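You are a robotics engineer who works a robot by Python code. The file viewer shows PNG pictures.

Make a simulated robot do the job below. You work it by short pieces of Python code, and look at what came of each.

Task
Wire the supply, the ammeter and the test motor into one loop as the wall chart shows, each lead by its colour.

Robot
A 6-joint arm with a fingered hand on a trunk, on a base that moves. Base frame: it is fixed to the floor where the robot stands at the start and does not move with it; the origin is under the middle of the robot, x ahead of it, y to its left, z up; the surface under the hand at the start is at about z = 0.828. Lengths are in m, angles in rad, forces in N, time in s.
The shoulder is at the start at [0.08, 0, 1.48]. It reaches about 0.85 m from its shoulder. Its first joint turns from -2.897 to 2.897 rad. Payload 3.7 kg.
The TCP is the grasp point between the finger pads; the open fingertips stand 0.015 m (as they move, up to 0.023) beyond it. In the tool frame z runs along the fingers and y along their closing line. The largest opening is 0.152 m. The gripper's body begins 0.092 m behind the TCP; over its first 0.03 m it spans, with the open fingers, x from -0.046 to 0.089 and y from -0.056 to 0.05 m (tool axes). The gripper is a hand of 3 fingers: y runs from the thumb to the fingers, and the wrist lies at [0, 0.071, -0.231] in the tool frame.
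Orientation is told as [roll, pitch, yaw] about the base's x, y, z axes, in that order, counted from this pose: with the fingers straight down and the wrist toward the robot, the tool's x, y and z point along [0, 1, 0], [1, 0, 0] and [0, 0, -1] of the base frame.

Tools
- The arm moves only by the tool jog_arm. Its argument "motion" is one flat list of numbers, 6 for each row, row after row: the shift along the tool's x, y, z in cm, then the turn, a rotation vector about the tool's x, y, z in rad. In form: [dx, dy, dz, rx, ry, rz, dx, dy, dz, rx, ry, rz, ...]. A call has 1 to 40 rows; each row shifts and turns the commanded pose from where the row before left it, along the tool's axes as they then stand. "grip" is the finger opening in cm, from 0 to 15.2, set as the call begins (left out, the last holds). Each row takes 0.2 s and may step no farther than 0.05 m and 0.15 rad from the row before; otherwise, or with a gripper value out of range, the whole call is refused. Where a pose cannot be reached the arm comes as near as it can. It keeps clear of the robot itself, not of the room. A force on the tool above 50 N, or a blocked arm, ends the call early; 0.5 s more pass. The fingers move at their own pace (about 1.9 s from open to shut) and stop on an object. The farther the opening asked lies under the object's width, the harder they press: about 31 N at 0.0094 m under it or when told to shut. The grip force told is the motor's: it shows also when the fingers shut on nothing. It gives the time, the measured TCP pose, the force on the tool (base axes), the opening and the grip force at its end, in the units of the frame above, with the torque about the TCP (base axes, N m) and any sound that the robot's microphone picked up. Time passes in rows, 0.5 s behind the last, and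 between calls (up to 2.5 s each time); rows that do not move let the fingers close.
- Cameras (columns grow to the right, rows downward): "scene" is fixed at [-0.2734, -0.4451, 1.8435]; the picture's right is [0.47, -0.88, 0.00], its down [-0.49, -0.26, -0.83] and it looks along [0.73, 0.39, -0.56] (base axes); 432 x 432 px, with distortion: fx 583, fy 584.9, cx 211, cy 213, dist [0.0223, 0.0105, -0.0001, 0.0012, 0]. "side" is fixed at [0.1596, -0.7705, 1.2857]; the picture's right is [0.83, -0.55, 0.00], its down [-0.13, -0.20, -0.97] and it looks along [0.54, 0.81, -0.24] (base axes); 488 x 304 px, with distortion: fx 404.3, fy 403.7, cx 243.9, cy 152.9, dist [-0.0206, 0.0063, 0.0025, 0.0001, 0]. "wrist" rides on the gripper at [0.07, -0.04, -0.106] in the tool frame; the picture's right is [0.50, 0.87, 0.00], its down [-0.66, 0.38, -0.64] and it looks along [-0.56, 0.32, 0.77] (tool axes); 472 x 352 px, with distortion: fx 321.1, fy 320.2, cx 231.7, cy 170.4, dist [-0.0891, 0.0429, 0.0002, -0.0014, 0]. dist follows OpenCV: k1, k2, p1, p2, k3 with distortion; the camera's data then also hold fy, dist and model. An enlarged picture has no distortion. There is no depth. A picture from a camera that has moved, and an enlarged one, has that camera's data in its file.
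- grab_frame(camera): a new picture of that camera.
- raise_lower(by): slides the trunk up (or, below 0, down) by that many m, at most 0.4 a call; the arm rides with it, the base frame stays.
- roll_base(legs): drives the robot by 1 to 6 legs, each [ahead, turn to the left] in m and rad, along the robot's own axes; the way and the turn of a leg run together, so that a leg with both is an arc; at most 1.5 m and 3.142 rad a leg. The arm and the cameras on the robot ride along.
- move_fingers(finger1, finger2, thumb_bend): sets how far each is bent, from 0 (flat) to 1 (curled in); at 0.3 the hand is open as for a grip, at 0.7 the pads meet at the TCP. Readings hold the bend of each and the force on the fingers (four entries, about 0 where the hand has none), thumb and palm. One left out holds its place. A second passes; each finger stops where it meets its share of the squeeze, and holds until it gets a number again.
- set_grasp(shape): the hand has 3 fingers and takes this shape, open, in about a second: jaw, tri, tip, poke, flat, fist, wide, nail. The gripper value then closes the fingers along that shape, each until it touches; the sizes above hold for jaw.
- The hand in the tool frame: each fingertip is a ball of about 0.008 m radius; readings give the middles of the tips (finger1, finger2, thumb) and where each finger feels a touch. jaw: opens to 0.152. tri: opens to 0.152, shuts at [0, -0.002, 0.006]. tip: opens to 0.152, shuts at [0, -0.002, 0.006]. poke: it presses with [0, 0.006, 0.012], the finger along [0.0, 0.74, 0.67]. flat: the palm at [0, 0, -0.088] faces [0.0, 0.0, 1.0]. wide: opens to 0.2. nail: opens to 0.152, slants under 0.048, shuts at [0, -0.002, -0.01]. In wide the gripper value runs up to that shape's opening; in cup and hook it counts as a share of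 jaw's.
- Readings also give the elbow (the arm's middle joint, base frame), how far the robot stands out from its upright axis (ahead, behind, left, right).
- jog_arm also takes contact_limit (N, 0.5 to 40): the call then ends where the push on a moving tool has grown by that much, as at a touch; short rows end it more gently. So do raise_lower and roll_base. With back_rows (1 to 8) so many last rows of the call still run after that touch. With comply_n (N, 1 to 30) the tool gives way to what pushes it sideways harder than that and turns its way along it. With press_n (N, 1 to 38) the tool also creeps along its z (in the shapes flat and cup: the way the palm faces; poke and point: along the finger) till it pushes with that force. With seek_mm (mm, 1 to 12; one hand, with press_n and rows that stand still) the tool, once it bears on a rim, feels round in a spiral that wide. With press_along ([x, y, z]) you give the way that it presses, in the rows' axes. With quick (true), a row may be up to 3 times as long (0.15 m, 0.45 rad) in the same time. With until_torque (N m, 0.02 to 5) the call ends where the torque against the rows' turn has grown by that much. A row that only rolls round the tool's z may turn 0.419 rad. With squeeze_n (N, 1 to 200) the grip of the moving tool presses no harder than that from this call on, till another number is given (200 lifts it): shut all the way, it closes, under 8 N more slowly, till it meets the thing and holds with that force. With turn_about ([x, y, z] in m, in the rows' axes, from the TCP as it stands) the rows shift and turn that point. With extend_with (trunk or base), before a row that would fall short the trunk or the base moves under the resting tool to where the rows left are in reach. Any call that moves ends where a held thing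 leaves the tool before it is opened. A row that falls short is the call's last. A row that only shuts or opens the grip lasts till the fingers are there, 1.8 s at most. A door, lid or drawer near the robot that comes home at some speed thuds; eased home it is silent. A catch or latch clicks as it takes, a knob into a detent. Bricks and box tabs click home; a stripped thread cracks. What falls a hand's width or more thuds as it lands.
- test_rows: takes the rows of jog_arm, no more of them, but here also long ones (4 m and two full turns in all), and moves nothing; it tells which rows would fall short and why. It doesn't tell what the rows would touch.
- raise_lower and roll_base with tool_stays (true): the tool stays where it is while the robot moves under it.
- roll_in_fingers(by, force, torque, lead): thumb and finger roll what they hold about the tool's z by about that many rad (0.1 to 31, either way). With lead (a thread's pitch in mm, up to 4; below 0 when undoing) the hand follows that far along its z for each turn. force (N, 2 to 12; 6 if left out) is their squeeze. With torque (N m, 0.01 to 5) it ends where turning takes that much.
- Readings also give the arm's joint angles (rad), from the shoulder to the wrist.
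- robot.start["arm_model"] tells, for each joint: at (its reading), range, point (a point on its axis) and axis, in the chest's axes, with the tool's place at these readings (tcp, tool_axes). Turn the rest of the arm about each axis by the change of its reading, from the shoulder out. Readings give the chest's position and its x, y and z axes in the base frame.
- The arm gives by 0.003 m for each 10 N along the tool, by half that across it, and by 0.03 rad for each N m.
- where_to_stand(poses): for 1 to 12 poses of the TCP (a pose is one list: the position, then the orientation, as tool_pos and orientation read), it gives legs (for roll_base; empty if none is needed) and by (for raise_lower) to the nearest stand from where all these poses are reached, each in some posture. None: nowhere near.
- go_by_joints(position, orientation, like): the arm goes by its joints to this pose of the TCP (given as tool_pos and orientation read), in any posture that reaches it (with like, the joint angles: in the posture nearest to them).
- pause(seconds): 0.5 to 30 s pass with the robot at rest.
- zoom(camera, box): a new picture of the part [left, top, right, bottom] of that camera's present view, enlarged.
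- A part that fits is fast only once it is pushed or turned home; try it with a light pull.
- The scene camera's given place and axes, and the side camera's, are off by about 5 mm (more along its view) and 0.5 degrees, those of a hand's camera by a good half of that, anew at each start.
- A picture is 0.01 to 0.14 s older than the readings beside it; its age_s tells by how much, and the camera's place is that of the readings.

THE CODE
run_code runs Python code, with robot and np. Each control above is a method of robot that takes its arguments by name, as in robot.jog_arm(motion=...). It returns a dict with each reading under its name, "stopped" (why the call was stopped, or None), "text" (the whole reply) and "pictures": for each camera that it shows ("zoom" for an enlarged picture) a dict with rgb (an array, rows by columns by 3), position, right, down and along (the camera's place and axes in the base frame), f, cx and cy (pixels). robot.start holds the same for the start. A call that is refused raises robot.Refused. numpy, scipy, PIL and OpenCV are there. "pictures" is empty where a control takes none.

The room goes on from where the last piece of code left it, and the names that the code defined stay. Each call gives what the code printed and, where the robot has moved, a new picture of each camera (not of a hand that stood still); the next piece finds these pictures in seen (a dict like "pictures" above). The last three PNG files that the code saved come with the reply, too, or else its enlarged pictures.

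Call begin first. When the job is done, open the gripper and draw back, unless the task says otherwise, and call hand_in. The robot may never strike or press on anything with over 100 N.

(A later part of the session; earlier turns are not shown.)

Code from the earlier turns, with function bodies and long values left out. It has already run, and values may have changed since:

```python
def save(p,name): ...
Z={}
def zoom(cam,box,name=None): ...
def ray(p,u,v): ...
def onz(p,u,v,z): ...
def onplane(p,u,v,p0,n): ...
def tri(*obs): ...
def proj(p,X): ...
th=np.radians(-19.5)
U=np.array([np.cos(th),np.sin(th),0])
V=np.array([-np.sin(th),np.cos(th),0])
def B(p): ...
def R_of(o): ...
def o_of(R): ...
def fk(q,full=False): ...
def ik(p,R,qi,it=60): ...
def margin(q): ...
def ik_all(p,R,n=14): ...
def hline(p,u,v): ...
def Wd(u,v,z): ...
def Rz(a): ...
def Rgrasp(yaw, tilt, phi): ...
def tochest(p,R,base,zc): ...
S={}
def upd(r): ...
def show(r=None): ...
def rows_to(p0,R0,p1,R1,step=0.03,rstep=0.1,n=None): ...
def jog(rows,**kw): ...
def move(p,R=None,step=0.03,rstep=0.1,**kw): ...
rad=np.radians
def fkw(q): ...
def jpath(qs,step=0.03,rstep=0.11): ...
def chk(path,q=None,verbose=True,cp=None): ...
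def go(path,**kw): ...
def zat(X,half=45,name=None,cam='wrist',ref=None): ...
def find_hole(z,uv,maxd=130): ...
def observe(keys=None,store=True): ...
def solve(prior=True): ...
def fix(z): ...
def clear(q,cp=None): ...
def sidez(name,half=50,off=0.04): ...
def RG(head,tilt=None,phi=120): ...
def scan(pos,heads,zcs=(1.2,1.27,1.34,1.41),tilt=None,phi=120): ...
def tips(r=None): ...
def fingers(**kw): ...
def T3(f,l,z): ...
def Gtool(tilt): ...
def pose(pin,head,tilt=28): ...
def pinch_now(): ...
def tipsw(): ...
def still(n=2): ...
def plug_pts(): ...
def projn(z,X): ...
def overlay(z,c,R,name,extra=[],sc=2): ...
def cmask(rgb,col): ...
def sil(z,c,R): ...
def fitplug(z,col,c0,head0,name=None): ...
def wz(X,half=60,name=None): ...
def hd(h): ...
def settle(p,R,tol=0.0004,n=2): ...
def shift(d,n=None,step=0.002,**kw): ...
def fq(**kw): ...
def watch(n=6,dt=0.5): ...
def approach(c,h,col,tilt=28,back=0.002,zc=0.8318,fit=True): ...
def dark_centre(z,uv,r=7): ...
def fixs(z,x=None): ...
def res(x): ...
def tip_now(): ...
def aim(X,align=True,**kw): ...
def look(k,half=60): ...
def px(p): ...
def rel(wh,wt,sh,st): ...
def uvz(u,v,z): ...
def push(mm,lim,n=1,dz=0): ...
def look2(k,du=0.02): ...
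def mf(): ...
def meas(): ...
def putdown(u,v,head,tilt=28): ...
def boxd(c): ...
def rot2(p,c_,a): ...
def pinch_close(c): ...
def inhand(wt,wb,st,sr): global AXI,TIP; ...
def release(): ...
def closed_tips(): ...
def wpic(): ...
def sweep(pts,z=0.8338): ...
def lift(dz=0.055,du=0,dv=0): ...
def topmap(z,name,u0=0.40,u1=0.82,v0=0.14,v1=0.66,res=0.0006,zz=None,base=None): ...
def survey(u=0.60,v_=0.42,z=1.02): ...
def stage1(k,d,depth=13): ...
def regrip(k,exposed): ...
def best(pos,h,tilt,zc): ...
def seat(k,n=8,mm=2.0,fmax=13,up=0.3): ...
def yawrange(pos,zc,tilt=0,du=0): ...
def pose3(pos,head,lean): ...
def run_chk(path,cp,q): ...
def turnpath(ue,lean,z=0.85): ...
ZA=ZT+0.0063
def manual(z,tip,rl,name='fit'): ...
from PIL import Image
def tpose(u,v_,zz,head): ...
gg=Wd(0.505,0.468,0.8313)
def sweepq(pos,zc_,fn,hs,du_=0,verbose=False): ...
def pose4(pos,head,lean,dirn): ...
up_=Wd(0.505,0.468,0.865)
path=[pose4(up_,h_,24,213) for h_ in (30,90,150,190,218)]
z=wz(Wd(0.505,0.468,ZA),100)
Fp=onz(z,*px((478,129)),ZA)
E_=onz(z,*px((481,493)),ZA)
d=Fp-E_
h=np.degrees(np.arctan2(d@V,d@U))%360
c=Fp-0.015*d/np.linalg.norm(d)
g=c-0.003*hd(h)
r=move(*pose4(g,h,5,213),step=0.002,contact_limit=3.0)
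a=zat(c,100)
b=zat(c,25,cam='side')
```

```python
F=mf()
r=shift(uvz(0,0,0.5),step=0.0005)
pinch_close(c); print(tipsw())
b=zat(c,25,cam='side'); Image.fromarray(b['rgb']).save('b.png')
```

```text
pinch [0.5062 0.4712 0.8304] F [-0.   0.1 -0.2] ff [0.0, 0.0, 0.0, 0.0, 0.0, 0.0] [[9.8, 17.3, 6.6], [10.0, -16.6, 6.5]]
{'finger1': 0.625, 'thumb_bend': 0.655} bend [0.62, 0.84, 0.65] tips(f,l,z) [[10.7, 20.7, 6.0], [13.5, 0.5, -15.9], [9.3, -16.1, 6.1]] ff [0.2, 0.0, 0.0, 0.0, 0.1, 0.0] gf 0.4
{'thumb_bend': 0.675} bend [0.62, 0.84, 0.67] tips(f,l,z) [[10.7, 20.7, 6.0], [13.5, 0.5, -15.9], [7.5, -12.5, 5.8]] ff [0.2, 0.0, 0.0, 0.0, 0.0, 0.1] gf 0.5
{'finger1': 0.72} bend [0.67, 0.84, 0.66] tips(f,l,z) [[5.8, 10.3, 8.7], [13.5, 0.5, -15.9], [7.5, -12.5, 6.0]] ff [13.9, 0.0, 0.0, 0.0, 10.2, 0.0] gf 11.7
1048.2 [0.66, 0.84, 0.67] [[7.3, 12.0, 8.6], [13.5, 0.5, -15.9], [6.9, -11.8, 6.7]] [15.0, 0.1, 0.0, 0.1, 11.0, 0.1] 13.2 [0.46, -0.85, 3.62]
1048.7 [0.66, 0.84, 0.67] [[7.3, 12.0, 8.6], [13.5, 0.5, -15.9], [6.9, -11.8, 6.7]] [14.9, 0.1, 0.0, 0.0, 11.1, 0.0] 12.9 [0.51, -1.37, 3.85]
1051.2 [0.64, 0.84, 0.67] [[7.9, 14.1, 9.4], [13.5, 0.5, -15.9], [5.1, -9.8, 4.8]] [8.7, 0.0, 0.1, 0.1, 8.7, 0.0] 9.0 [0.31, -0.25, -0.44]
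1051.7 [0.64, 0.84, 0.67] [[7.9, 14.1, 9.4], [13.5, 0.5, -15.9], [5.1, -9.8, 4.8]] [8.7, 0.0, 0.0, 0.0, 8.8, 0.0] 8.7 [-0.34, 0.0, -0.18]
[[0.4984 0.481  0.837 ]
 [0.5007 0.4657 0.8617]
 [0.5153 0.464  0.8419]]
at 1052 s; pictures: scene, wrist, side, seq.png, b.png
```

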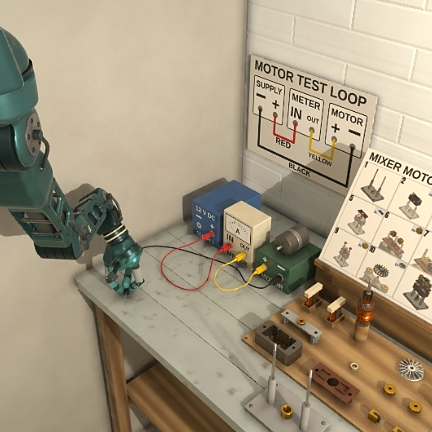

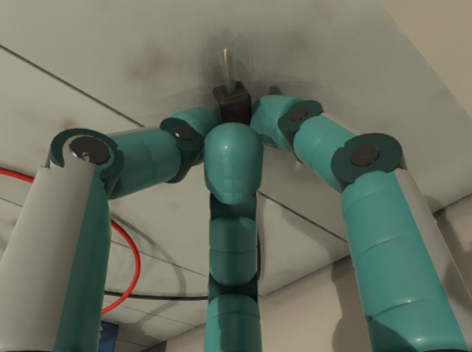

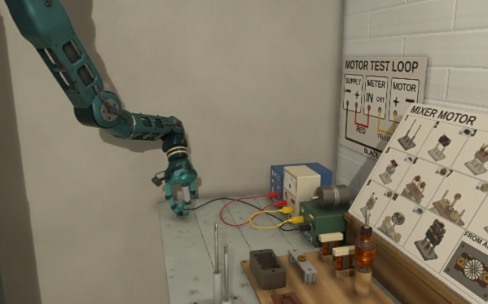

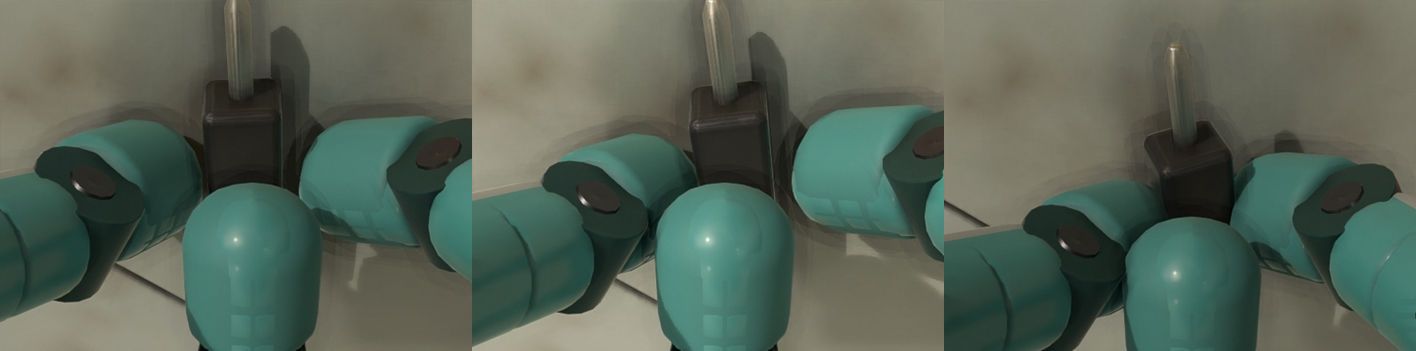

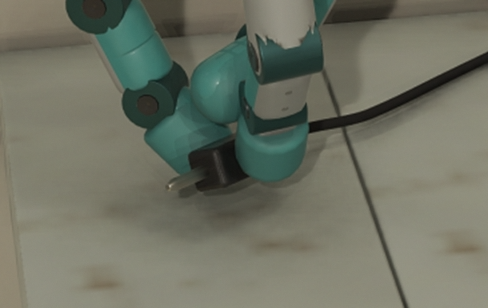

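```python
watch(4,1.0)
a=zat(pinch_now(),70); Image.fromarray(a['rgb']).save('a.png')
```

```text
1052.7 [0.64, 0.84, 0.67] [[7.9, 14.1, 9.4], [13.5, 0.5, -15.9], [5.1, -9.8, 4.8]] [8.7, 0.0, 0.0, 0.0, 8.7, 0.1] 8.5 [-0.14, 0.12, -0.48]
1053.7 [0.64, 0.84, 0.67] [[7.9, 14.1, 9.4], [13.5, 0.5, -15.9], [5.1, -9.8, 4.8]] [8.8, 0.0, 0.0, 0.0, 8.7, 0.1] 8.2 [-0.31, -0.08, 0.07]
1054.7 [0.64, 0.84, 0.67] [[7.9, 14.1, 9.4], [13.5, 0.5, -15.9], [5.1, -9.8, 4.8]] [8.6, 0.0, 0.0, 0.0, 8.7, 0.0] 8.4 [-0.22, 0.09, -0.03]
1055.7 [0.64, 0.84, 0.67] [[7.9, 14.1, 9.4], [13.5, 0.5, -15.9], [5.1, -9.8, 4.8]] [8.7, 0.1, 0.0, 0.0, 8.7, 0.1] 8.5 [0.28, -0.09, -0.02]
at 1056 s; pictures: scene, wrist, side, a.png
```

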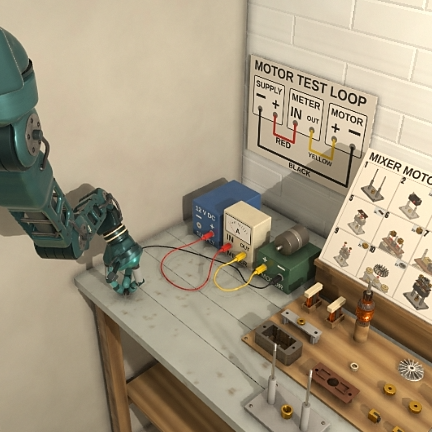

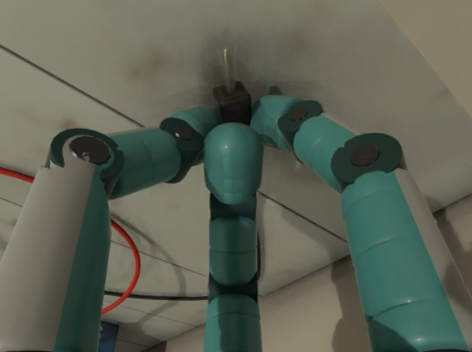

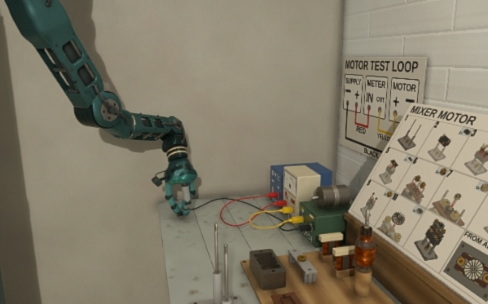

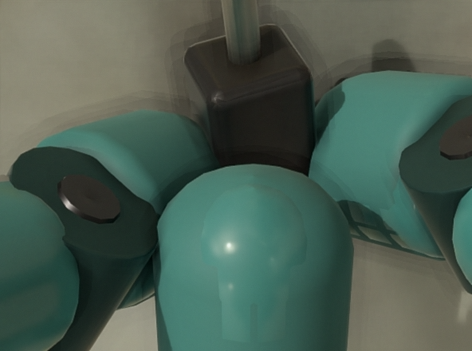

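```python
go([pose4(Wd(0.506,0.47,0.843),200,8,213),pose4(Wd(0.508,0.475,0.843),165,10,213),pose4(Wd(0.51,0.485,0.843),130,10,213),pose4(Wd(0.515,0.49,0.843),100,8,213)],step=0.005,rstep=0.05)
watch(1)
b=zat(Wd(0.58,0.5,0.83),55,cam='side'); Image.fromarray(b['rgb']).save('b.png')
a=zat(Wd(0.58,0.5,0.83),60,cam='scene'); Image.fromarray(a['rgb']).save('a.png')
```

```text
ok margin 0.11 wall 0.030 wrist top 0.086 palm sing 1.72 q [-0.46  0.4   0.    0.97  0.51 -1.74  0.76]
uvz [0.5156 0.4823 0.8475] o [0.115, -0.081, -0.697] F [-0.6, 0.2, -0.1] mean None grip 0.0096 9.1 q [-0.457, 0.407, 0.0, 0.956, 0.511, -1.73, 0.757]
1066.3 [0.64, 0.84, 0.67] [[7.9, 14.1, 9.4], [13.5, 0.5, -15.9], [5.9, -9.4, 3.9]] [8.7, 0.0, 0.0, 0.0, 8.7, 0.1] 8.3 [0.08, 0.03, -0.15]
at 1066 s; pictures: scene, wrist, side, b.png, a.png
```

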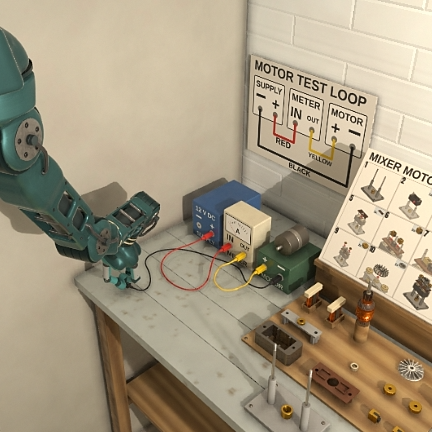

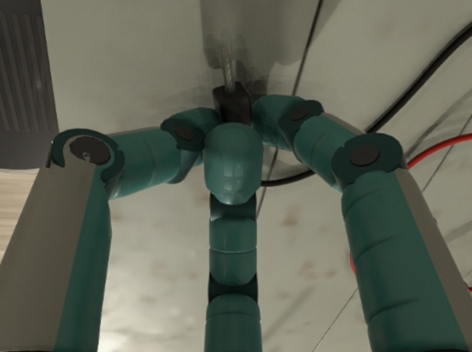

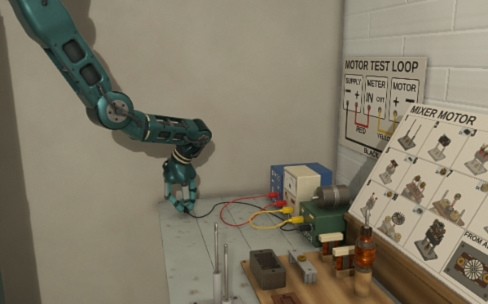

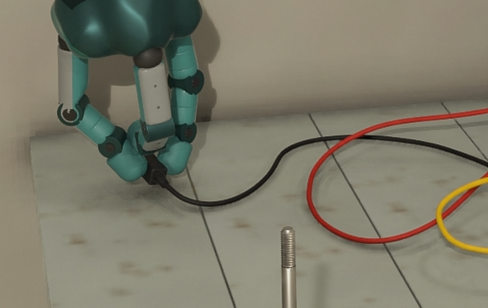

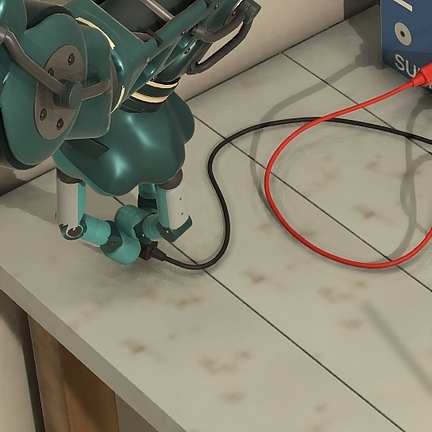

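```python
go([pose(Wd(0.52,0.50,0.843),80,3),pose(Wd(0.525,0.505,0.843),60,-2)],step=0.005,rstep=0.05)
r=robot.raise_lower(by=-0.05,tool_stays=True); upd(r); show()
print(chk([pose(Wd(0.525,0.505,0.832),60,-3),pose(Wd(0.525,0.505,0.832),60,28),pose(Wd(0.56,0.52,0.85),20,28),pose(Wd(0.66,0.528,0.865),0,28),pose(Wd(0.79,0.528,0.868),0,28)]))
r=move(*pose(Wd(0.525,0.505,0.8312),60,-3),step=0.001,contact_limit=2); print(r['stopped']); mf(); print(tipsw())
b=zat(pinch_now(),30,cam='side'); Image.fromarray(b['rgb']).save('b.png')
```

```text
ok margin 0.30 wall 0.025 cam top 0.086 palm sing 1.46 q [-0.46  0.43  0.    0.91  0.68 -1.46  1.4 ]
uvz [0.5192 0.4972 0.8478] o [-0.031, -0.018, -1.384] F [-0.3, 0.4, -0.1] mean None grip 0.0095 8.9 q [-0.463, 0.429, 0.0, 0.913, 0.682, -1.456, 1.398]
uvz [0.519  0.4962 0.8488] o [-0.029, -0.018, -1.382] F [-0.8, 0.6, -0.8] mean None grip 0.0095 8.9 q [-0.459, 0.38, 0.0, 1.189, 0.679, -1.632, 1.538]
IK fails at [0.7799 0.528  0.8692] [-0.429   0.8119  0.      0.2961  1.1702 -0.251   1.3341]
(False, array([-0.429 ,  0.8119,  0.    ,  0.2961,  1.1702, -0.251 ,  1.3341]))
STOPPED: stopped in row 12: the force on the tool changed by as much as was asked; the commanded pose now lies on the row's line, as far along as the tool got
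stopped in row 12: the force on the tool changed by as much as was asked; the commanded pose now lies on the row's line, as far along as the tool got
pinch [0.5248 0.5056 0.8339] F [ 0.1 -0.2  0.3] ff [9.3, 0.1, 0.1, 0.0, 8.8, 0.1] [[7.9, 14.1, 9.4], [5.9, -9.4, 3.9]]
[[0.5367 0.498  0.8303]
 [0.5285 0.5108 0.8553]
 [0.5155 0.5083 0.8359]]
at 1076 s; pictures: scene, wrist, side, b.png
```

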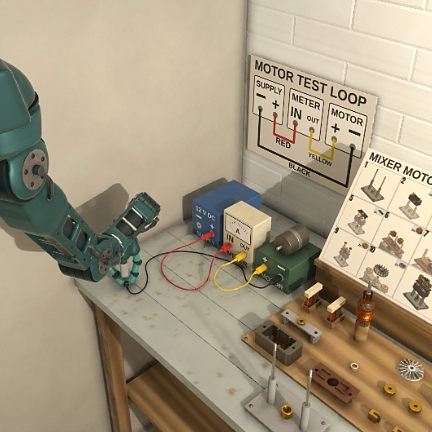

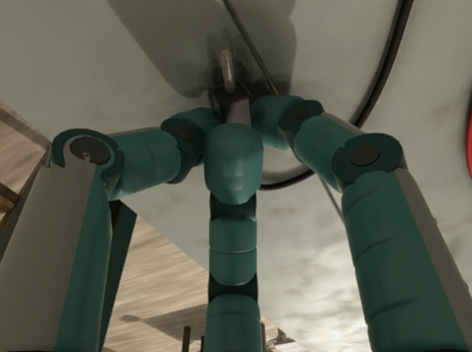

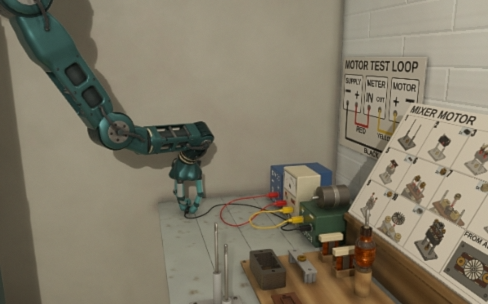

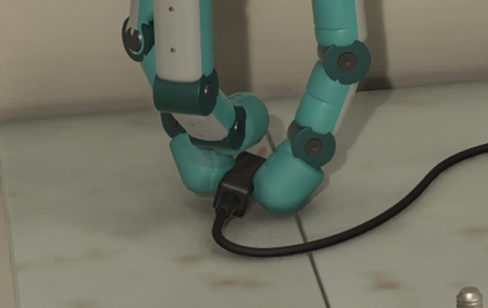

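```python
fingers(finger1=0.65); fingers(thumb_bend=0.65); watch(1); print(tipsw())
b=zat(pinch_now(),30,cam='side'); Image.fromarray(b['rgb']).save('b.png')
a=zat(pinch_now(),100); Image.fromarray(a['rgb']).save('a.png')
```

```text
{'finger1': 0.65} bend [0.65, 0.84, 0.67] tips(f,l,z) [[8.9, 15.2, 7.4], [13.5, 0.5, -15.9], [6.6, -12.1, 6.3]] ff [2.1, 0.1, 0.0, 0.1, 2.3, 0.0] gf 2.1
{'thumb_bend': 0.65} bend [0.65, 0.84, 0.65] tips(f,l,z) [[9.3, 14.9, 5.9], [13.5, 0.5, -15.9], [6.6, -11.6, 2.0]] ff [0.7, 0.0, 0.0, 0.0, 0.9, 0.0] gf 1.1
1078.7 [0.65, 0.84, 0.66] [[8.3, 15.3, 7.2], [13.5, 0.5, -15.9], [6.5, -10.8, 3.6]] [1.6, 0.0, 0.1, 0.0, 2.1, 0.0] 1.5 [0.07, -0.18, 1.49]
[[0.5387 0.4984 0.8338]
 [0.5293 0.5113 0.8566]
 [0.5154 0.5101 0.8375]]
at 1079 s; pictures: scene, wrist, side, b.png, a.png
```

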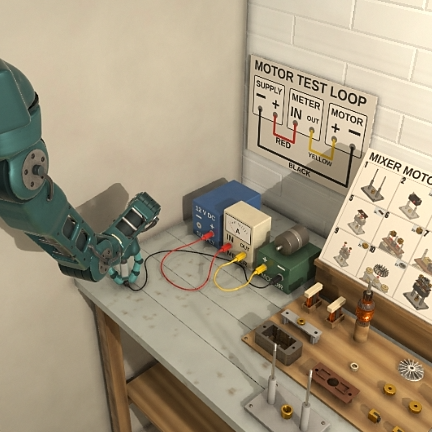

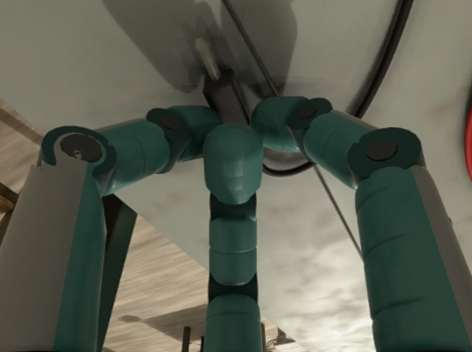

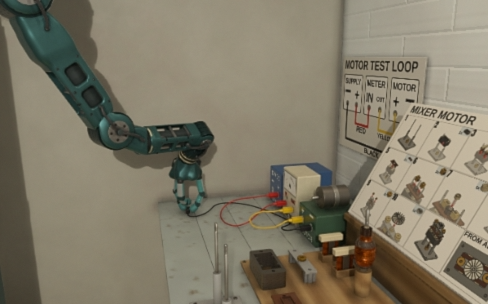

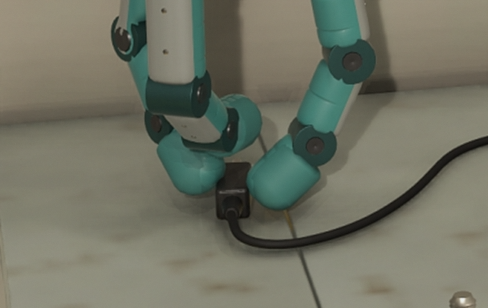

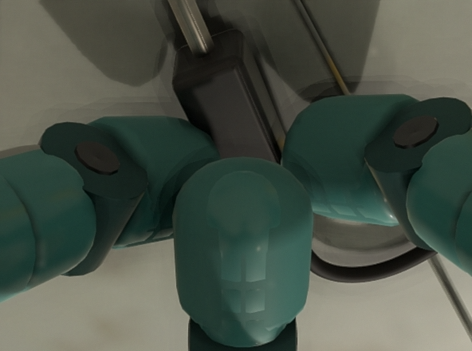

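```python
fingers(thumb_bend=0.63); ims=[zat(pinch_now(),100)['rgb']]
pp_=pinch_now().copy(); pp_[2]=0.8318; pp_=pp_+0.002*hd(60)+0.001*hd(150)
r=move(*pose(pp_,60,-3),step=0.001,contact_limit=2); print(r['stopped']); mf(); ims.append(zat(pinch_now(),100)['rgb'])
r=move(*pose(pp_,62,28),step=0.002,rstep=0.03,contact_limit=3); print(r['stopped']); mf(); ims.append(zat(pinch_now(),100)['rgb'])
Image.fromarray(np.hstack(ims)).save('seq.png'); print(tipsw())
b=zat(pinch_now(),30,cam='side'); Image.fromarray(b['rgb']).save('b.png')
```

```text
{'thumb_bend': 0.63} bend [0.65, 0.84, 0.64] tips(f,l,z) [[9.5, 16.0, 7.2], [13.5, 0.5, -15.9], [7.2, -12.8, 1.0]] ff [0.1, 0.1, 0.1, 0.0, 0.5, 0.0] gf 0.7
None
pinch [0.526  0.5079 0.8312] F [-0.4 -0.1  0.1] ff [2.6, 0.0, 0.0, 0.0, 3.2, 0.0] [[9.4, 16.5, 6.8], [4.2, -8.8, -1.5]]
None
pinch [0.5258 0.508  0.8335] F [ 0.3 -0.   0.8] ff [2.4, 0.1, 0.1, 0.1, 2.4, 0.0] [[9.4, 16.5, 6.8], [3.9, -8.1, -0.4]]
[[0.541  0.5015 0.8331]
 [0.5237 0.5029 0.8551]
 [0.5154 0.5059 0.8369]]
at 1088 s; pictures: scene, wrist, side, seq.png, b.png
```

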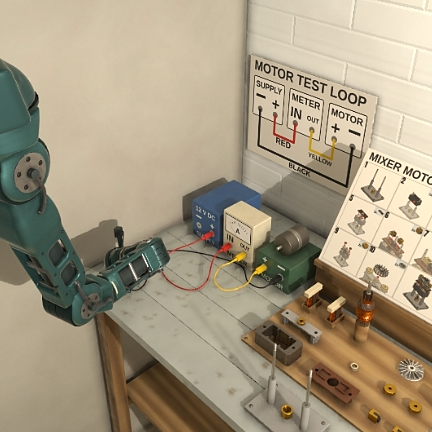

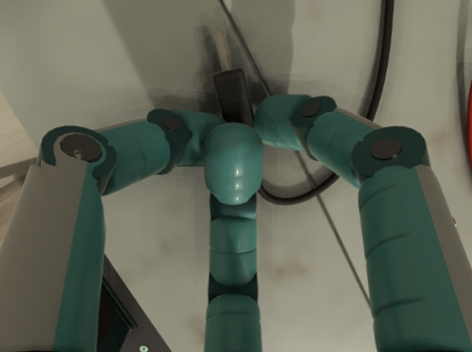

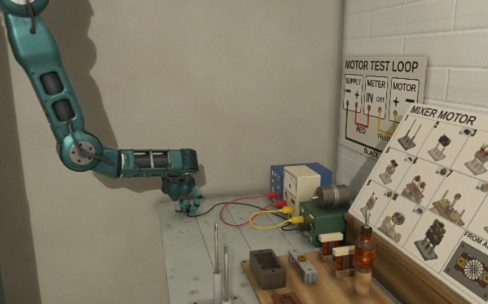

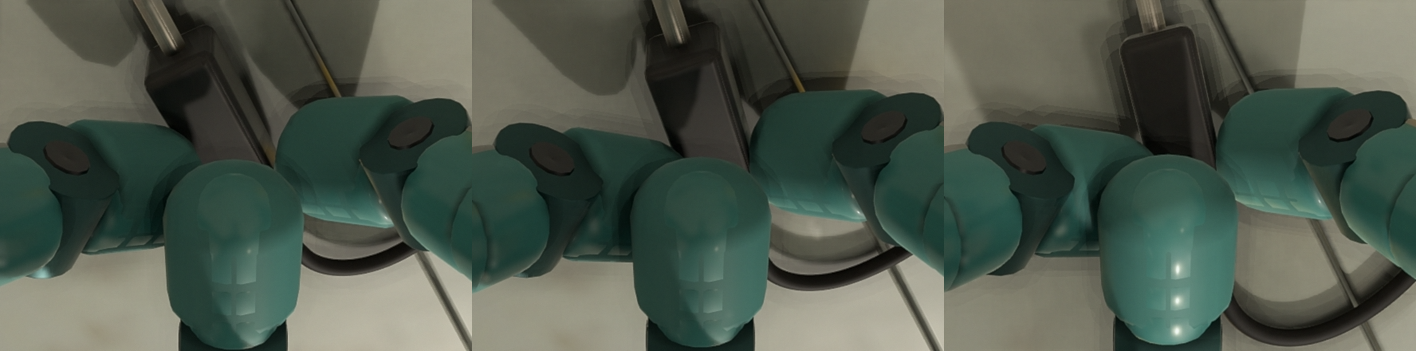

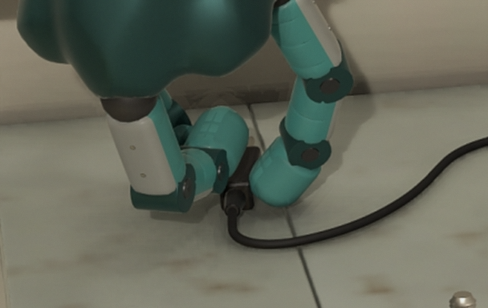

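```python
fingers(thumb_bend=0.605); watch(1); ims=[zat(pinch_now(),100)['rgb']]
if abs(tips(S['r'])[2][2]-6)>1.5:
    fingers(thumb_bend=0.57); watch(1); ims.append(zat(pinch_now(),100)['rgb'])
Image.fromarray(np.hstack(ims)).save('seq.png'); print(tipsw())
z=wz(pinch_now()+0.008*hd(70),100); overlay(z,None,None,'fit')
```

```text
{'thumb_bend': 0.605} bend [0.65, 0.84, 0.61] tips(f,l,z) [[9.3, 16.1, 6.6], [13.5, 0.5, -15.9], [10.7, -17.9, 2.0]] ff [0.1, 0.0, 0.0, 0.1, 0.0, 0.0] gf 0.1
1089.4 [0.65, 0.84, 0.61] [[9.3, 16.1, 6.6], [13.5, 0.5, -15.9], [11.4, -19.4, 2.4]] [0.0, 0.0, 0.0, 0.0, 0.0, 0.0] 0.1 [-0.93, -0.03, 0.07]
{'thumb_bend': 0.57} bend [0.65, 0.84, 0.56] tips(f,l,z) [[9.3, 16.1, 6.6], [13.5, 0.5, -15.9], [16.8, -28.7, 6.3]] ff [0.0, 0.1, 0.0, 0.0, 0.1, 0.0] gf 0.1
1090.8 [0.65, 0.84, 0.56] [[9.3, 16.1, 6.6], [13.5, 0.5, -15.9], [17.6, -29.8, 6.5]] [0.0, 0.0, 0.0, 0.1, 0.0, 0.1] 0.0 [-0.14, -0.28, -0.2]
[[0.5406 0.5016 0.833 ]
 [0.5236 0.503  0.8549]
 [0.5036 0.5297 0.837 ]]
at 1091 s; pictures: scene, wrist, side, seq.png, fit.png
```

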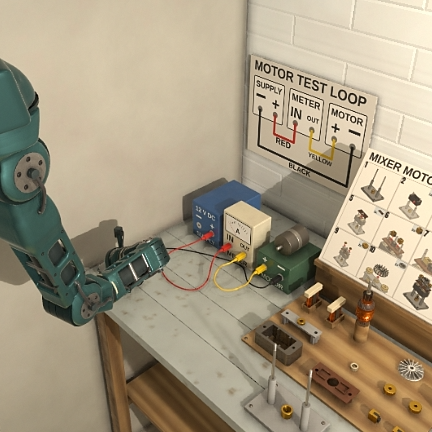

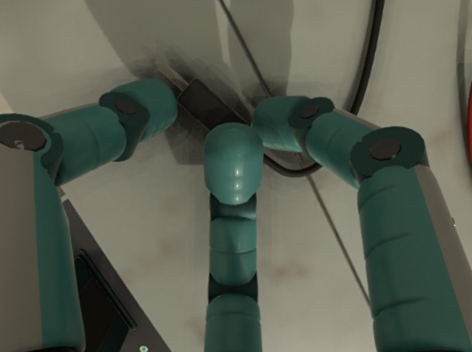

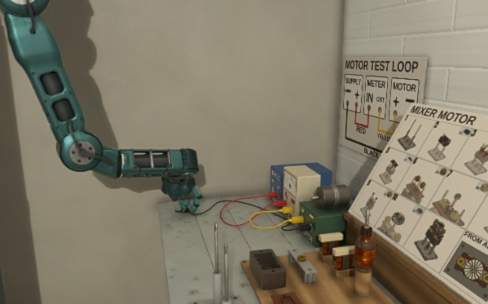

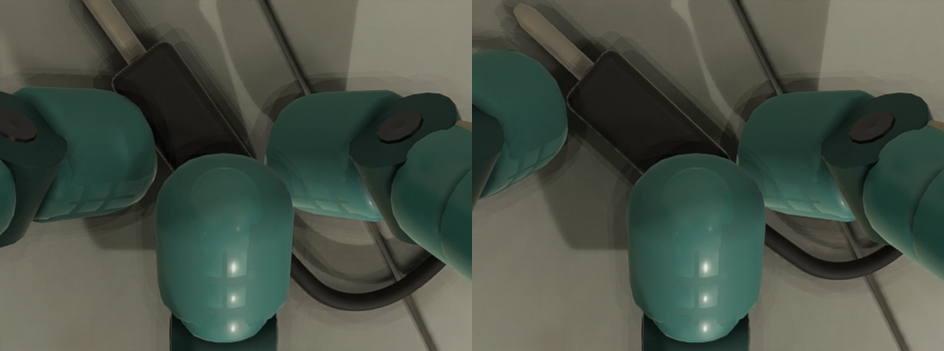

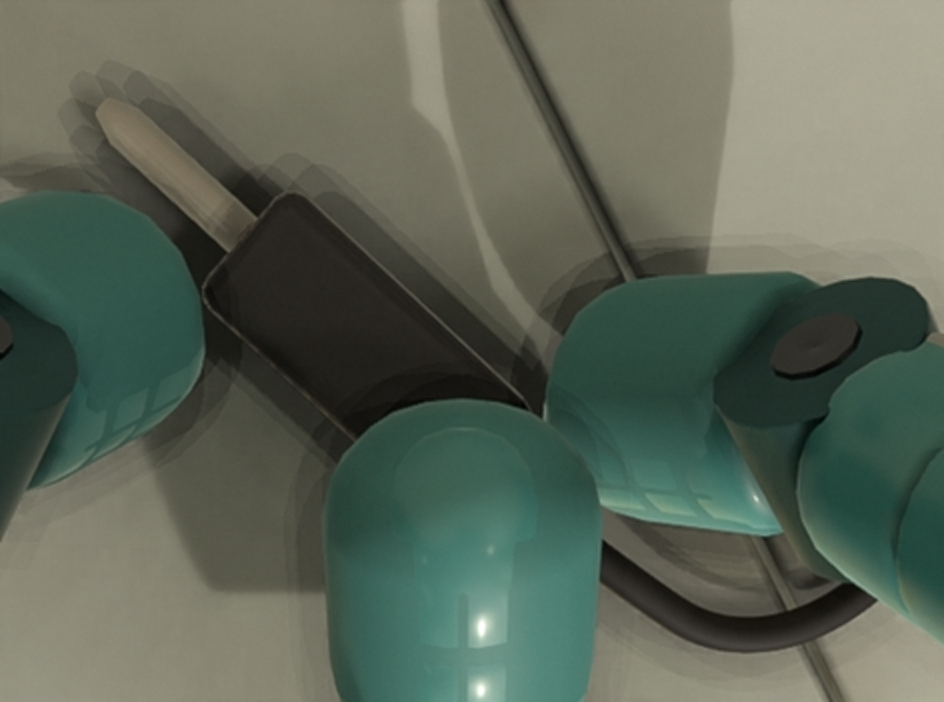

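```python
Tp_=onz(z,*px((101,105)),ZA); Fp=onz(z,*px((243,235)),ZA); d=Tp_-Fp; h=np.degrees(np.arctan2(d@V,d@U))%360
c=Fp-0.015*d/np.linalg.norm(d); print(B(c),h,np.linalg.norm(d),B(pinch_now()),S['cp'])
g=c-0.002*hd(h); g[2]=0.8315
for hh in (85,92,100,108): print(hh); chk([pose(g,hh,28)])
```

```text
[0.5195 0.5196 0.8283] 110.00726412699419 0.01643428597363325 [0.5258 0.5081 0.8333] [0.1816 0.2061 1.4202]
85
ok margin 0.27 wall 0.071 cam top 0.059 palm sing 1.53 q [-0.27  0.36  0.    0.98  0.94 -1.74  0.69]
92
ok margin 0.21 wall 0.071 cam top 0.059 palm sing 1.52 q [-0.27  0.45  0.    0.84  0.89 -1.79  0.57]
100
ok margin 0.19 wall 0.071 cam top 0.059 palm sing 1.52 q [-0.29  0.57  0.    0.61  0.81 -1.82  0.41]
108
IK fails at [0.5233 0.5082 0.8327] [-0.3025  0.7121  0.      0.3352  0.7105 -1.7927  0.2301]
at 1091 s; pictures: none, as the robot has not moved
```

```python
g2=g+0.001*hd(95+90)
r=move(*pose(g2+[0,0,0.0005],95,28),step=0.002,rstep=0.04,contact_limit=3); print(r['stopped']); mf(); print(tipsw())
z=wz(c,100); overlay(z,None,None,'fit')
b=zat(pinch_now(),30,cam='side'); Image.fromarray(b['rgb']).save('b.png')
```

```text
None
pinch [0.5182 0.5176 0.8313] F [-0.2  0.  -0.2] ff [0.0, 0.1, 0.1, 0.0, 0.0, 0.1] [[9.3, 16.1, 6.6], [17.6, -29.8, 6.5]]
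[[0.5341 0.5202 0.8311]
 [0.5192 0.512  0.8529]
 [0.4878 0.5236 0.8351]]
at 1095 s; pictures: scene, wrist, side, fit.png, b.png
```

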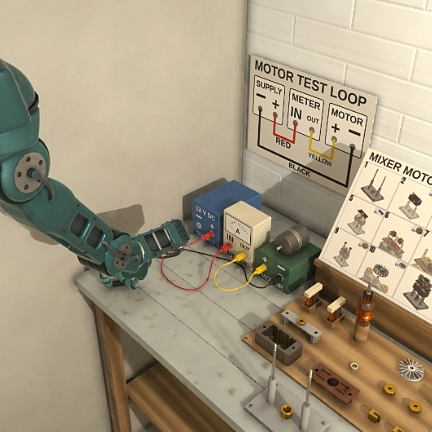

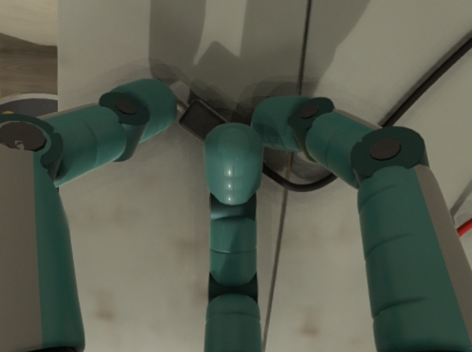

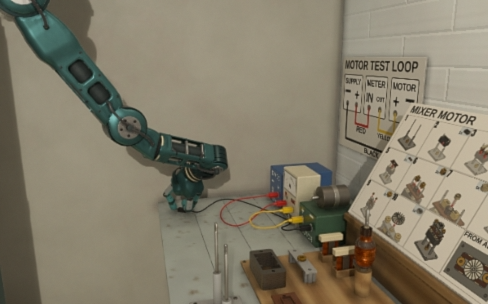

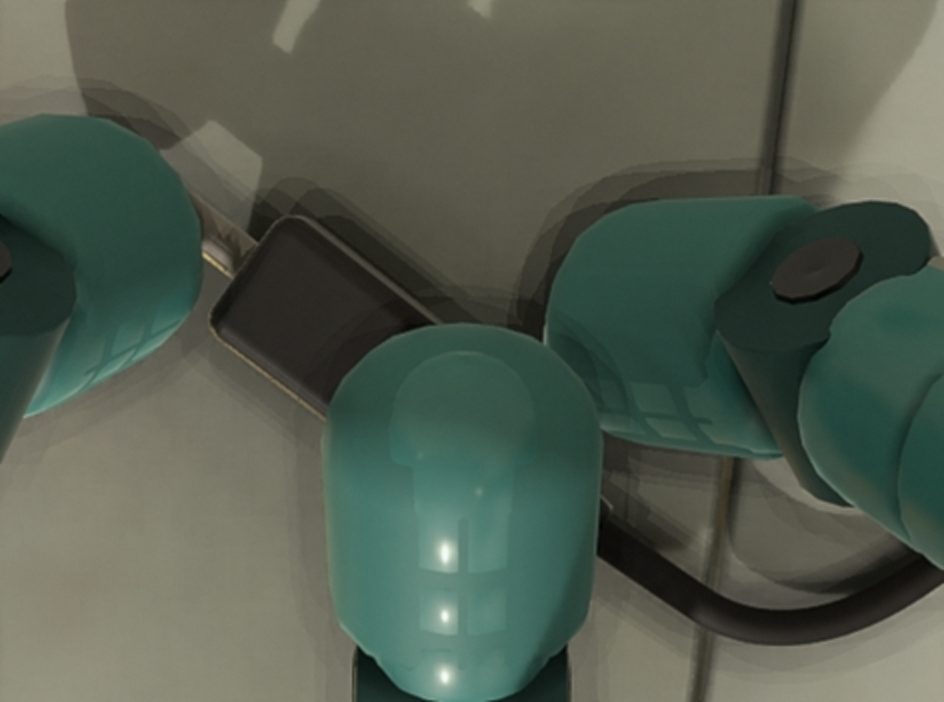

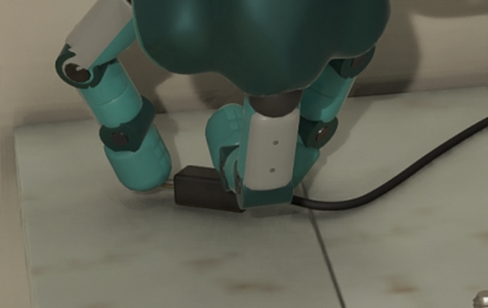

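```python
fingers(finger1=0.60)
r=shift(uvz(0,0,12),step=0.002); r=shift(uvz(0,-5,20),step=0.004)
robot.move_fingers(finger1=0.56,thumb_bend=0.56,finger2=0.6); upd(robot.pause(seconds=0.5))
go([pose(Wd(0.52,0.50,0.875),50,28),pose(Wd(0.56,0.48,0.97),10,28)],step=0.015)
survey(0.59,0.47,1.02)
```

```text
{'finger1': 0.6} bend [0.6, 0.84, 0.56] tips(f,l,z) [[13.6, 23.8, 6.6], [13.5, 0.5, -15.9], [17.6, -29.8, 6.5]] ff [0.0, 0.0, 0.1, 0.0, 0.0, 0.0] gf 0.0
ok margin 0.11 wall 0.076 cam top 0.092 palm sing 1.05 q [-0.52 -0.03  0.    2.04  0.36 -1.05  2.26]
uvz [0.5505 0.4787 0.9704] o [0.428, 0.232, -2.214] F [-0.5, 0.4, 0.1] mean None grip 0.046 0.0 q [-0.525, -0.021, 0.0, 2.037, 0.346, -1.059, 2.276]
ok margin 0.46 wall 0.094 palm top 0.209 palm sing 0.89 q [-0.6  -0.03  0.    2.11  0.05 -0.89  2.45]
uvz [0.5787 0.4709 1.0198] o [0.629, 0.327, -2.325] F [-0.2, -0.1, 0.0] mean None grip 0.1517 0.1 q [-0.606, -0.035, 0.0, 2.11, 0.045, -0.895, 2.45]
at 1109 s; pictures: scene, wrist, side, map.png
```

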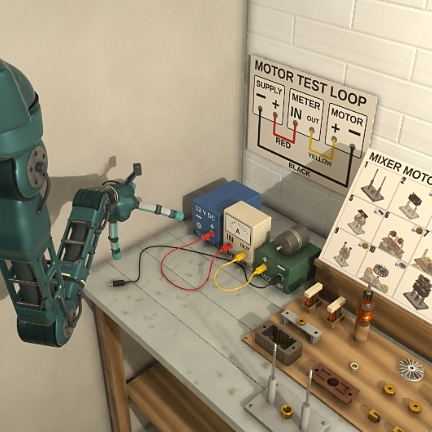

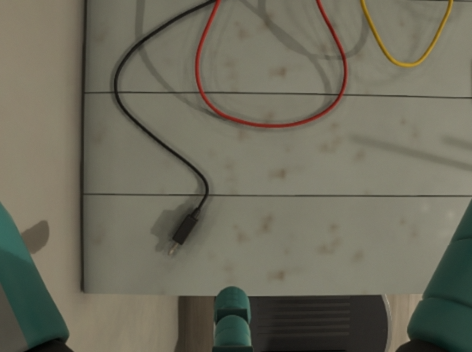

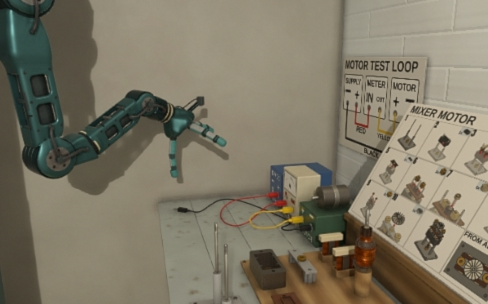

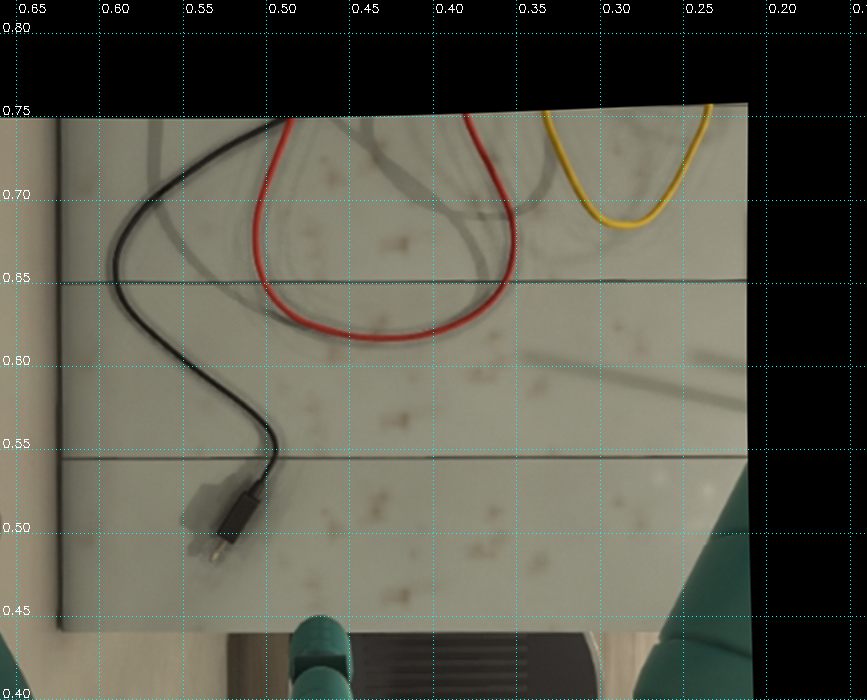

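```python
gg=Wd(0.509,0.517,0.8313)
def solve(p_,R_,zc_,du_=0,dv_=0):
    cp_=np.r_[(S['cp']+du_*U+dv_*V)[:2],zc_]
    qq,ok=ik(S['cR'].T@(p_-cp_),S['cR'].T@R_,[-0.5,0.5,0,0.8,0.2,-1.8,0.0],it=150)
    return round(float(margin(qq)),2) if ok else -1
for hh in (147,135,125):
  for du_ in (0,0.04,0.08):
    print('head',hh,'du',du_,[(t_,max((solve(*pose(gg,hh,t_),zc_,du_),zc_) for zc_ in (1.40,1.42,1.44,1.455,1.475))) for t_ in (-5,0,5,10,15,20,28)])
```

```text
head 147 du 0 [(-5, (0.06, 1.42)), (0, (0.12, 1.42)), (5, (0.01, 1.4)), (10, (-1, 1.475)), (15, (-1, 1.475)), (20, (-1, 1.475)), (28, (-1, 1.475))]
head 147 du 0.04 [(-5, (0.21, 1.475)), (0, (0.15, 1.455)), (5, (0.07, 1.44)), (10, (-1, 1.475)), (15, (-1, 1.475)), (20, (-1, 1.475)), (28, (-1, 1.475))]
head 147 du 0.08 [(-5, (0.12, 1.475)), (0, (0.13, 1.475)), (5, (0.15, 1.475)), (10, (0.04, 1.455)), (15, (0.13, 1.455)), (20, (0.11, 1.44)), (28, (-1, 1.475))]
head 135 du 0 [(-5, (0.2, 1.44)), (0, (0.09, 1.42)), (5, (0.16, 1.42)), (10, (0.03, 1.4)), (15, (-1, 1.475)), (20, (-1, 1.475)), (28, (-1, 1.475))]
head 135 du 0.04 [(-5, (0.32, 1.475)), (0, (0.14, 1.455)), (5, (0.17, 1.455)), (10, (0.09, 1.44)), (15, (-1, 1.475)), (20, (0.07, 1.42)), (28, (-1, 1.475))]
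head 135 du 0.08 [(-5, (0.14, 1.475)), (0, (0.14, 1.475)), (5, (0.14, 1.475)), (10, (0.17, 1.475)), (15, (0.25, 1.475)), (20, (0.11, 1.455)), (28, (-1, 1.475))]
head 125 du 0 [(-5, (0.25, 1.44)), (0, (0.28, 1.44)), (5, (0.1, 1.42)), (10, (0.14, 1.42)), (15, (0.02, 1.4)), (20, (-1, 1.475)), (28, (-1, 1.475))]
head 125 du 0.04 [(-5, (0.31, 1.475)), (0, (0.31, 1.475)), (5, (0.15, 1.455)), (10, (0.17, 1.455)), (15, (0.24, 1.455)), (20, (0.15, 1.44)), (28, (-1, 1.475))]
head 125 du 0.08 [(-5, (0.16, 1.475)), (0, (0.16, 1.475)), (5, (0.15, 1.475)), (10, (0.16, 1.475)), (15, (0.17, 1.475)), (20, (0.22, 1.475)), (28, (0.16, 1.455))]
at 1109 s; pictures: none, as the robot has not moved
```

```python
for zc_ in (1.42,1.425,1.43,1.435,1.44):
    print(zc_,[(t_,[solve(*pose(gg+[0,0,dz_],128,t_),zc_) for dz_ in (0.025,0.018,0.01,0,-0.002)]) for t_ in (0,5,8,10)])
```

```text
1.42 [(0, [-1, -1, 0.02, 0.09, 0.1]), (5, [-1, -1, 0.04, 0.11, 0.13]), (8, [-1, -1, 0.05, 0.14, 0.17]), (10, [-1, 0.01, 0.07, 0.2, -1])]
1.425 [(0, [-1, 0.01, 0.05, 0.12, 0.14]), (5, [-1, 0.02, 0.07, 0.16, 0.18]), (8, [-1, 0.03, 0.09, 0.21, -1]), (10, [-1, 0.04, 0.12, -1, -1])]
1.43 [(0, [-1, 0.03, 0.09, 0.17, 0.19]), (5, [0.0, 0.05, 0.11, 0.23, -1]), (8, [0.02, 0.07, 0.14, -1, -1]), (10, [0.03, 0.08, 0.2, -1, -1])]
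1.435 [(0, [0.02, 0.07, 0.12, 0.22, 0.26]), (5, [0.04, 0.08, 0.16, -1, -1]), (8, [0.05, 0.11, 0.21, -1, -1]), (10, [0.07, 0.14, -1, -1, -1])]
1.44 [(0, [0.05, 0.1, 0.17, -1, -1]), (5, [0.07, 0.13, 0.23, -1, -1]), (8, [0.09, 0.17, -1, -1, -1]), (10, [0.12, -1, -1, -1, -1])]
at 1109 s; pictures: none, as the robot has not moved
```

```python
print(th,S['r']['robot x, y, heading'],robot.start.get('stands out'))
for zc_ in (1.44,1.45,1.46,1.47):
    print(zc_,[(t_,[solve(*pose(gg+[0,0,dz_],128,t_),zc_,0.045) for dz_ in (0.025,0.018,0.01,0,-0.004)]) for t_ in (5,10,15)])
z=robot.zoom(camera='scene',box=[60,270,230,432]); Image.fromarray(z['pictures']['zoom']['rgb']).save('a.png'); Z['leg']=z['pictures']['zoom']
```

```text
-0.34033920413889424 [0.1812, 0.2054, -0.334] [0.663, 0.268, 0.304, 0.363]
1.44 [(5, [-1, -1, -1, 0.04, 0.06]), (10, [-1, -1, -1, 0.05, 0.08]), (15, [-1, -1, 0.01, 0.08, 0.11])]
1.45 [(5, [-1, 0.0, 0.04, 0.1, 0.12]), (10, [-1, 0.01, 0.05, 0.12, 0.15]), (15, [-1, 0.03, 0.08, 0.16, 0.21])]
1.46 [(5, [0.02, 0.05, 0.1, 0.17, 0.2]), (10, [0.02, 0.06, 0.12, 0.2, 0.25]), (15, [0.04, 0.09, 0.16, -1, -1])]
1.47 [(5, [0.07, 0.11, 0.17, 0.26, 0.31]), (10, [0.08, 0.13, 0.2, -1, -1]), (15, [0.12, 0.19, -1, -1, -1])]
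at 1109 s; pictures: a.png
```

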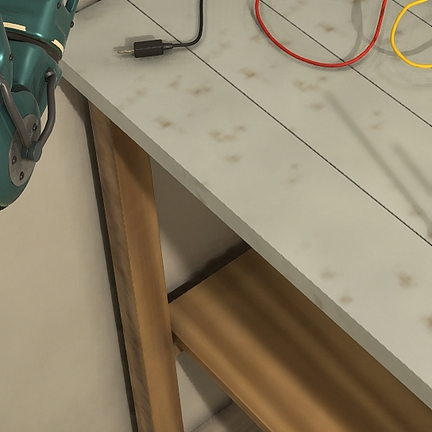

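```python
for hh in (130,138):
  for zc_ in (1.425,1.43,1.435):
    print(hh,zc_,[(t_,[solve(*pose(gg+[0,0,dz_],hh,t_),zc_) for dz_ in (0.018,0.01,0,-0.004)]) for t_ in (-4,0,3)])
for ln in (15,20,25):
    print(ln,[solve(*pose4(gg+[0,0,dz_],135,ln,213),1.43) for dz_ in (0.04,0.03,0.02)])
```

```text
130 1.425 [(-4, [0.0, 0.05, 0.11, 0.15]), (0, [0.0, 0.05, 0.13, 0.16]), (3, [0.01, 0.06, 0.15, 0.2])]
130 1.43 [(-4, [0.03, 0.08, 0.15, 0.19]), (0, [0.03, 0.09, 0.17, 0.23]), (3, [0.04, 0.1, 0.22, -1])]
130 1.435 [(-4, [0.06, 0.11, 0.2, 0.26]), (0, [0.07, 0.13, 0.24, -1]), (3, [0.08, 0.15, -1, -1])]
138 1.425 [(-4, [-1, 0.04, 0.11, 0.15]), (0, [0.0, 0.06, 0.15, 0.21]), (3, [0.02, 0.09, -1, -1])]
138 1.43 [(-4, [0.02, 0.07, 0.16, 0.2]), (0, [0.03, 0.1, 0.23, -1]), (3, [0.06, 0.14, -1, -1])]
138 1.435 [(-4, [0.05, 0.11, 0.22, -1]), (0, [0.07, 0.15, -1, -1]), (3, [0.11, -1, -1, -1])]
15 [-1, -1, 0.02]
20 [-1, 0.03, 0.06]
25 [0.05, 0.09, 0.13]
at 1109 s; pictures: none, as the robot has not moved
```

```python
robot.move_fingers(finger1=0.56,thumb_bend=0.56,finger2=0.6); upd(robot.pause(seconds=0.5))
go([pose(Wd(0.55,0.48,0.93),15,20)],step=0.02)
r=robot.raise_lower(by=1.452-S['cp'][2],tool_stays=True); upd(r); print(S['cp'])
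go([pose(Wd(0.52,0.49,0.868),60,15),pose4(Wd(0.512,0.495,0.858),100,10,213),pose(gg+[0,0,0.022]-0.006*hd(147),134,-2)],step=0.01,rstep=0.08)
z=wz(Wd(0.509,0.517,ZA),100); overlay(z,None,None,'fit'); print(S['cp'])
```

```text
ok margin 0.47 wall 0.095 palm top 0.165 palm sing 0.94 q [-0.46  0.01  0.    1.91  0.49 -1.14  2.17]
uvz [0.5405 0.4767 0.9327] o [0.308, 0.174, -2.146] F [-0.1, 0.3, -0.1] mean None grip 0.046 0.0 q [-0.463, 0.01, 0.0, 1.911, 0.496, -1.141, 2.162]
[0.1805 0.2064 1.4497]
ok margin 0.08 wall 0.028 cam top 0.099 palm sing 1.08 q [-0.6   0.75  0.    0.42  0.21 -1.82  0.35]
uvz [0.5186 0.5056 0.8594] o [-0.031, -0.02, -0.099] F [-1.1, 1.2, 0.6] mean None grip 0.046 0.1 q [-0.602, 0.75, 0.0, 0.415, 0.206, -1.812, 0.358]
[0.1818 0.2068 1.4528]
at 1121 s; pictures: scene, wrist, side, fit.png
```

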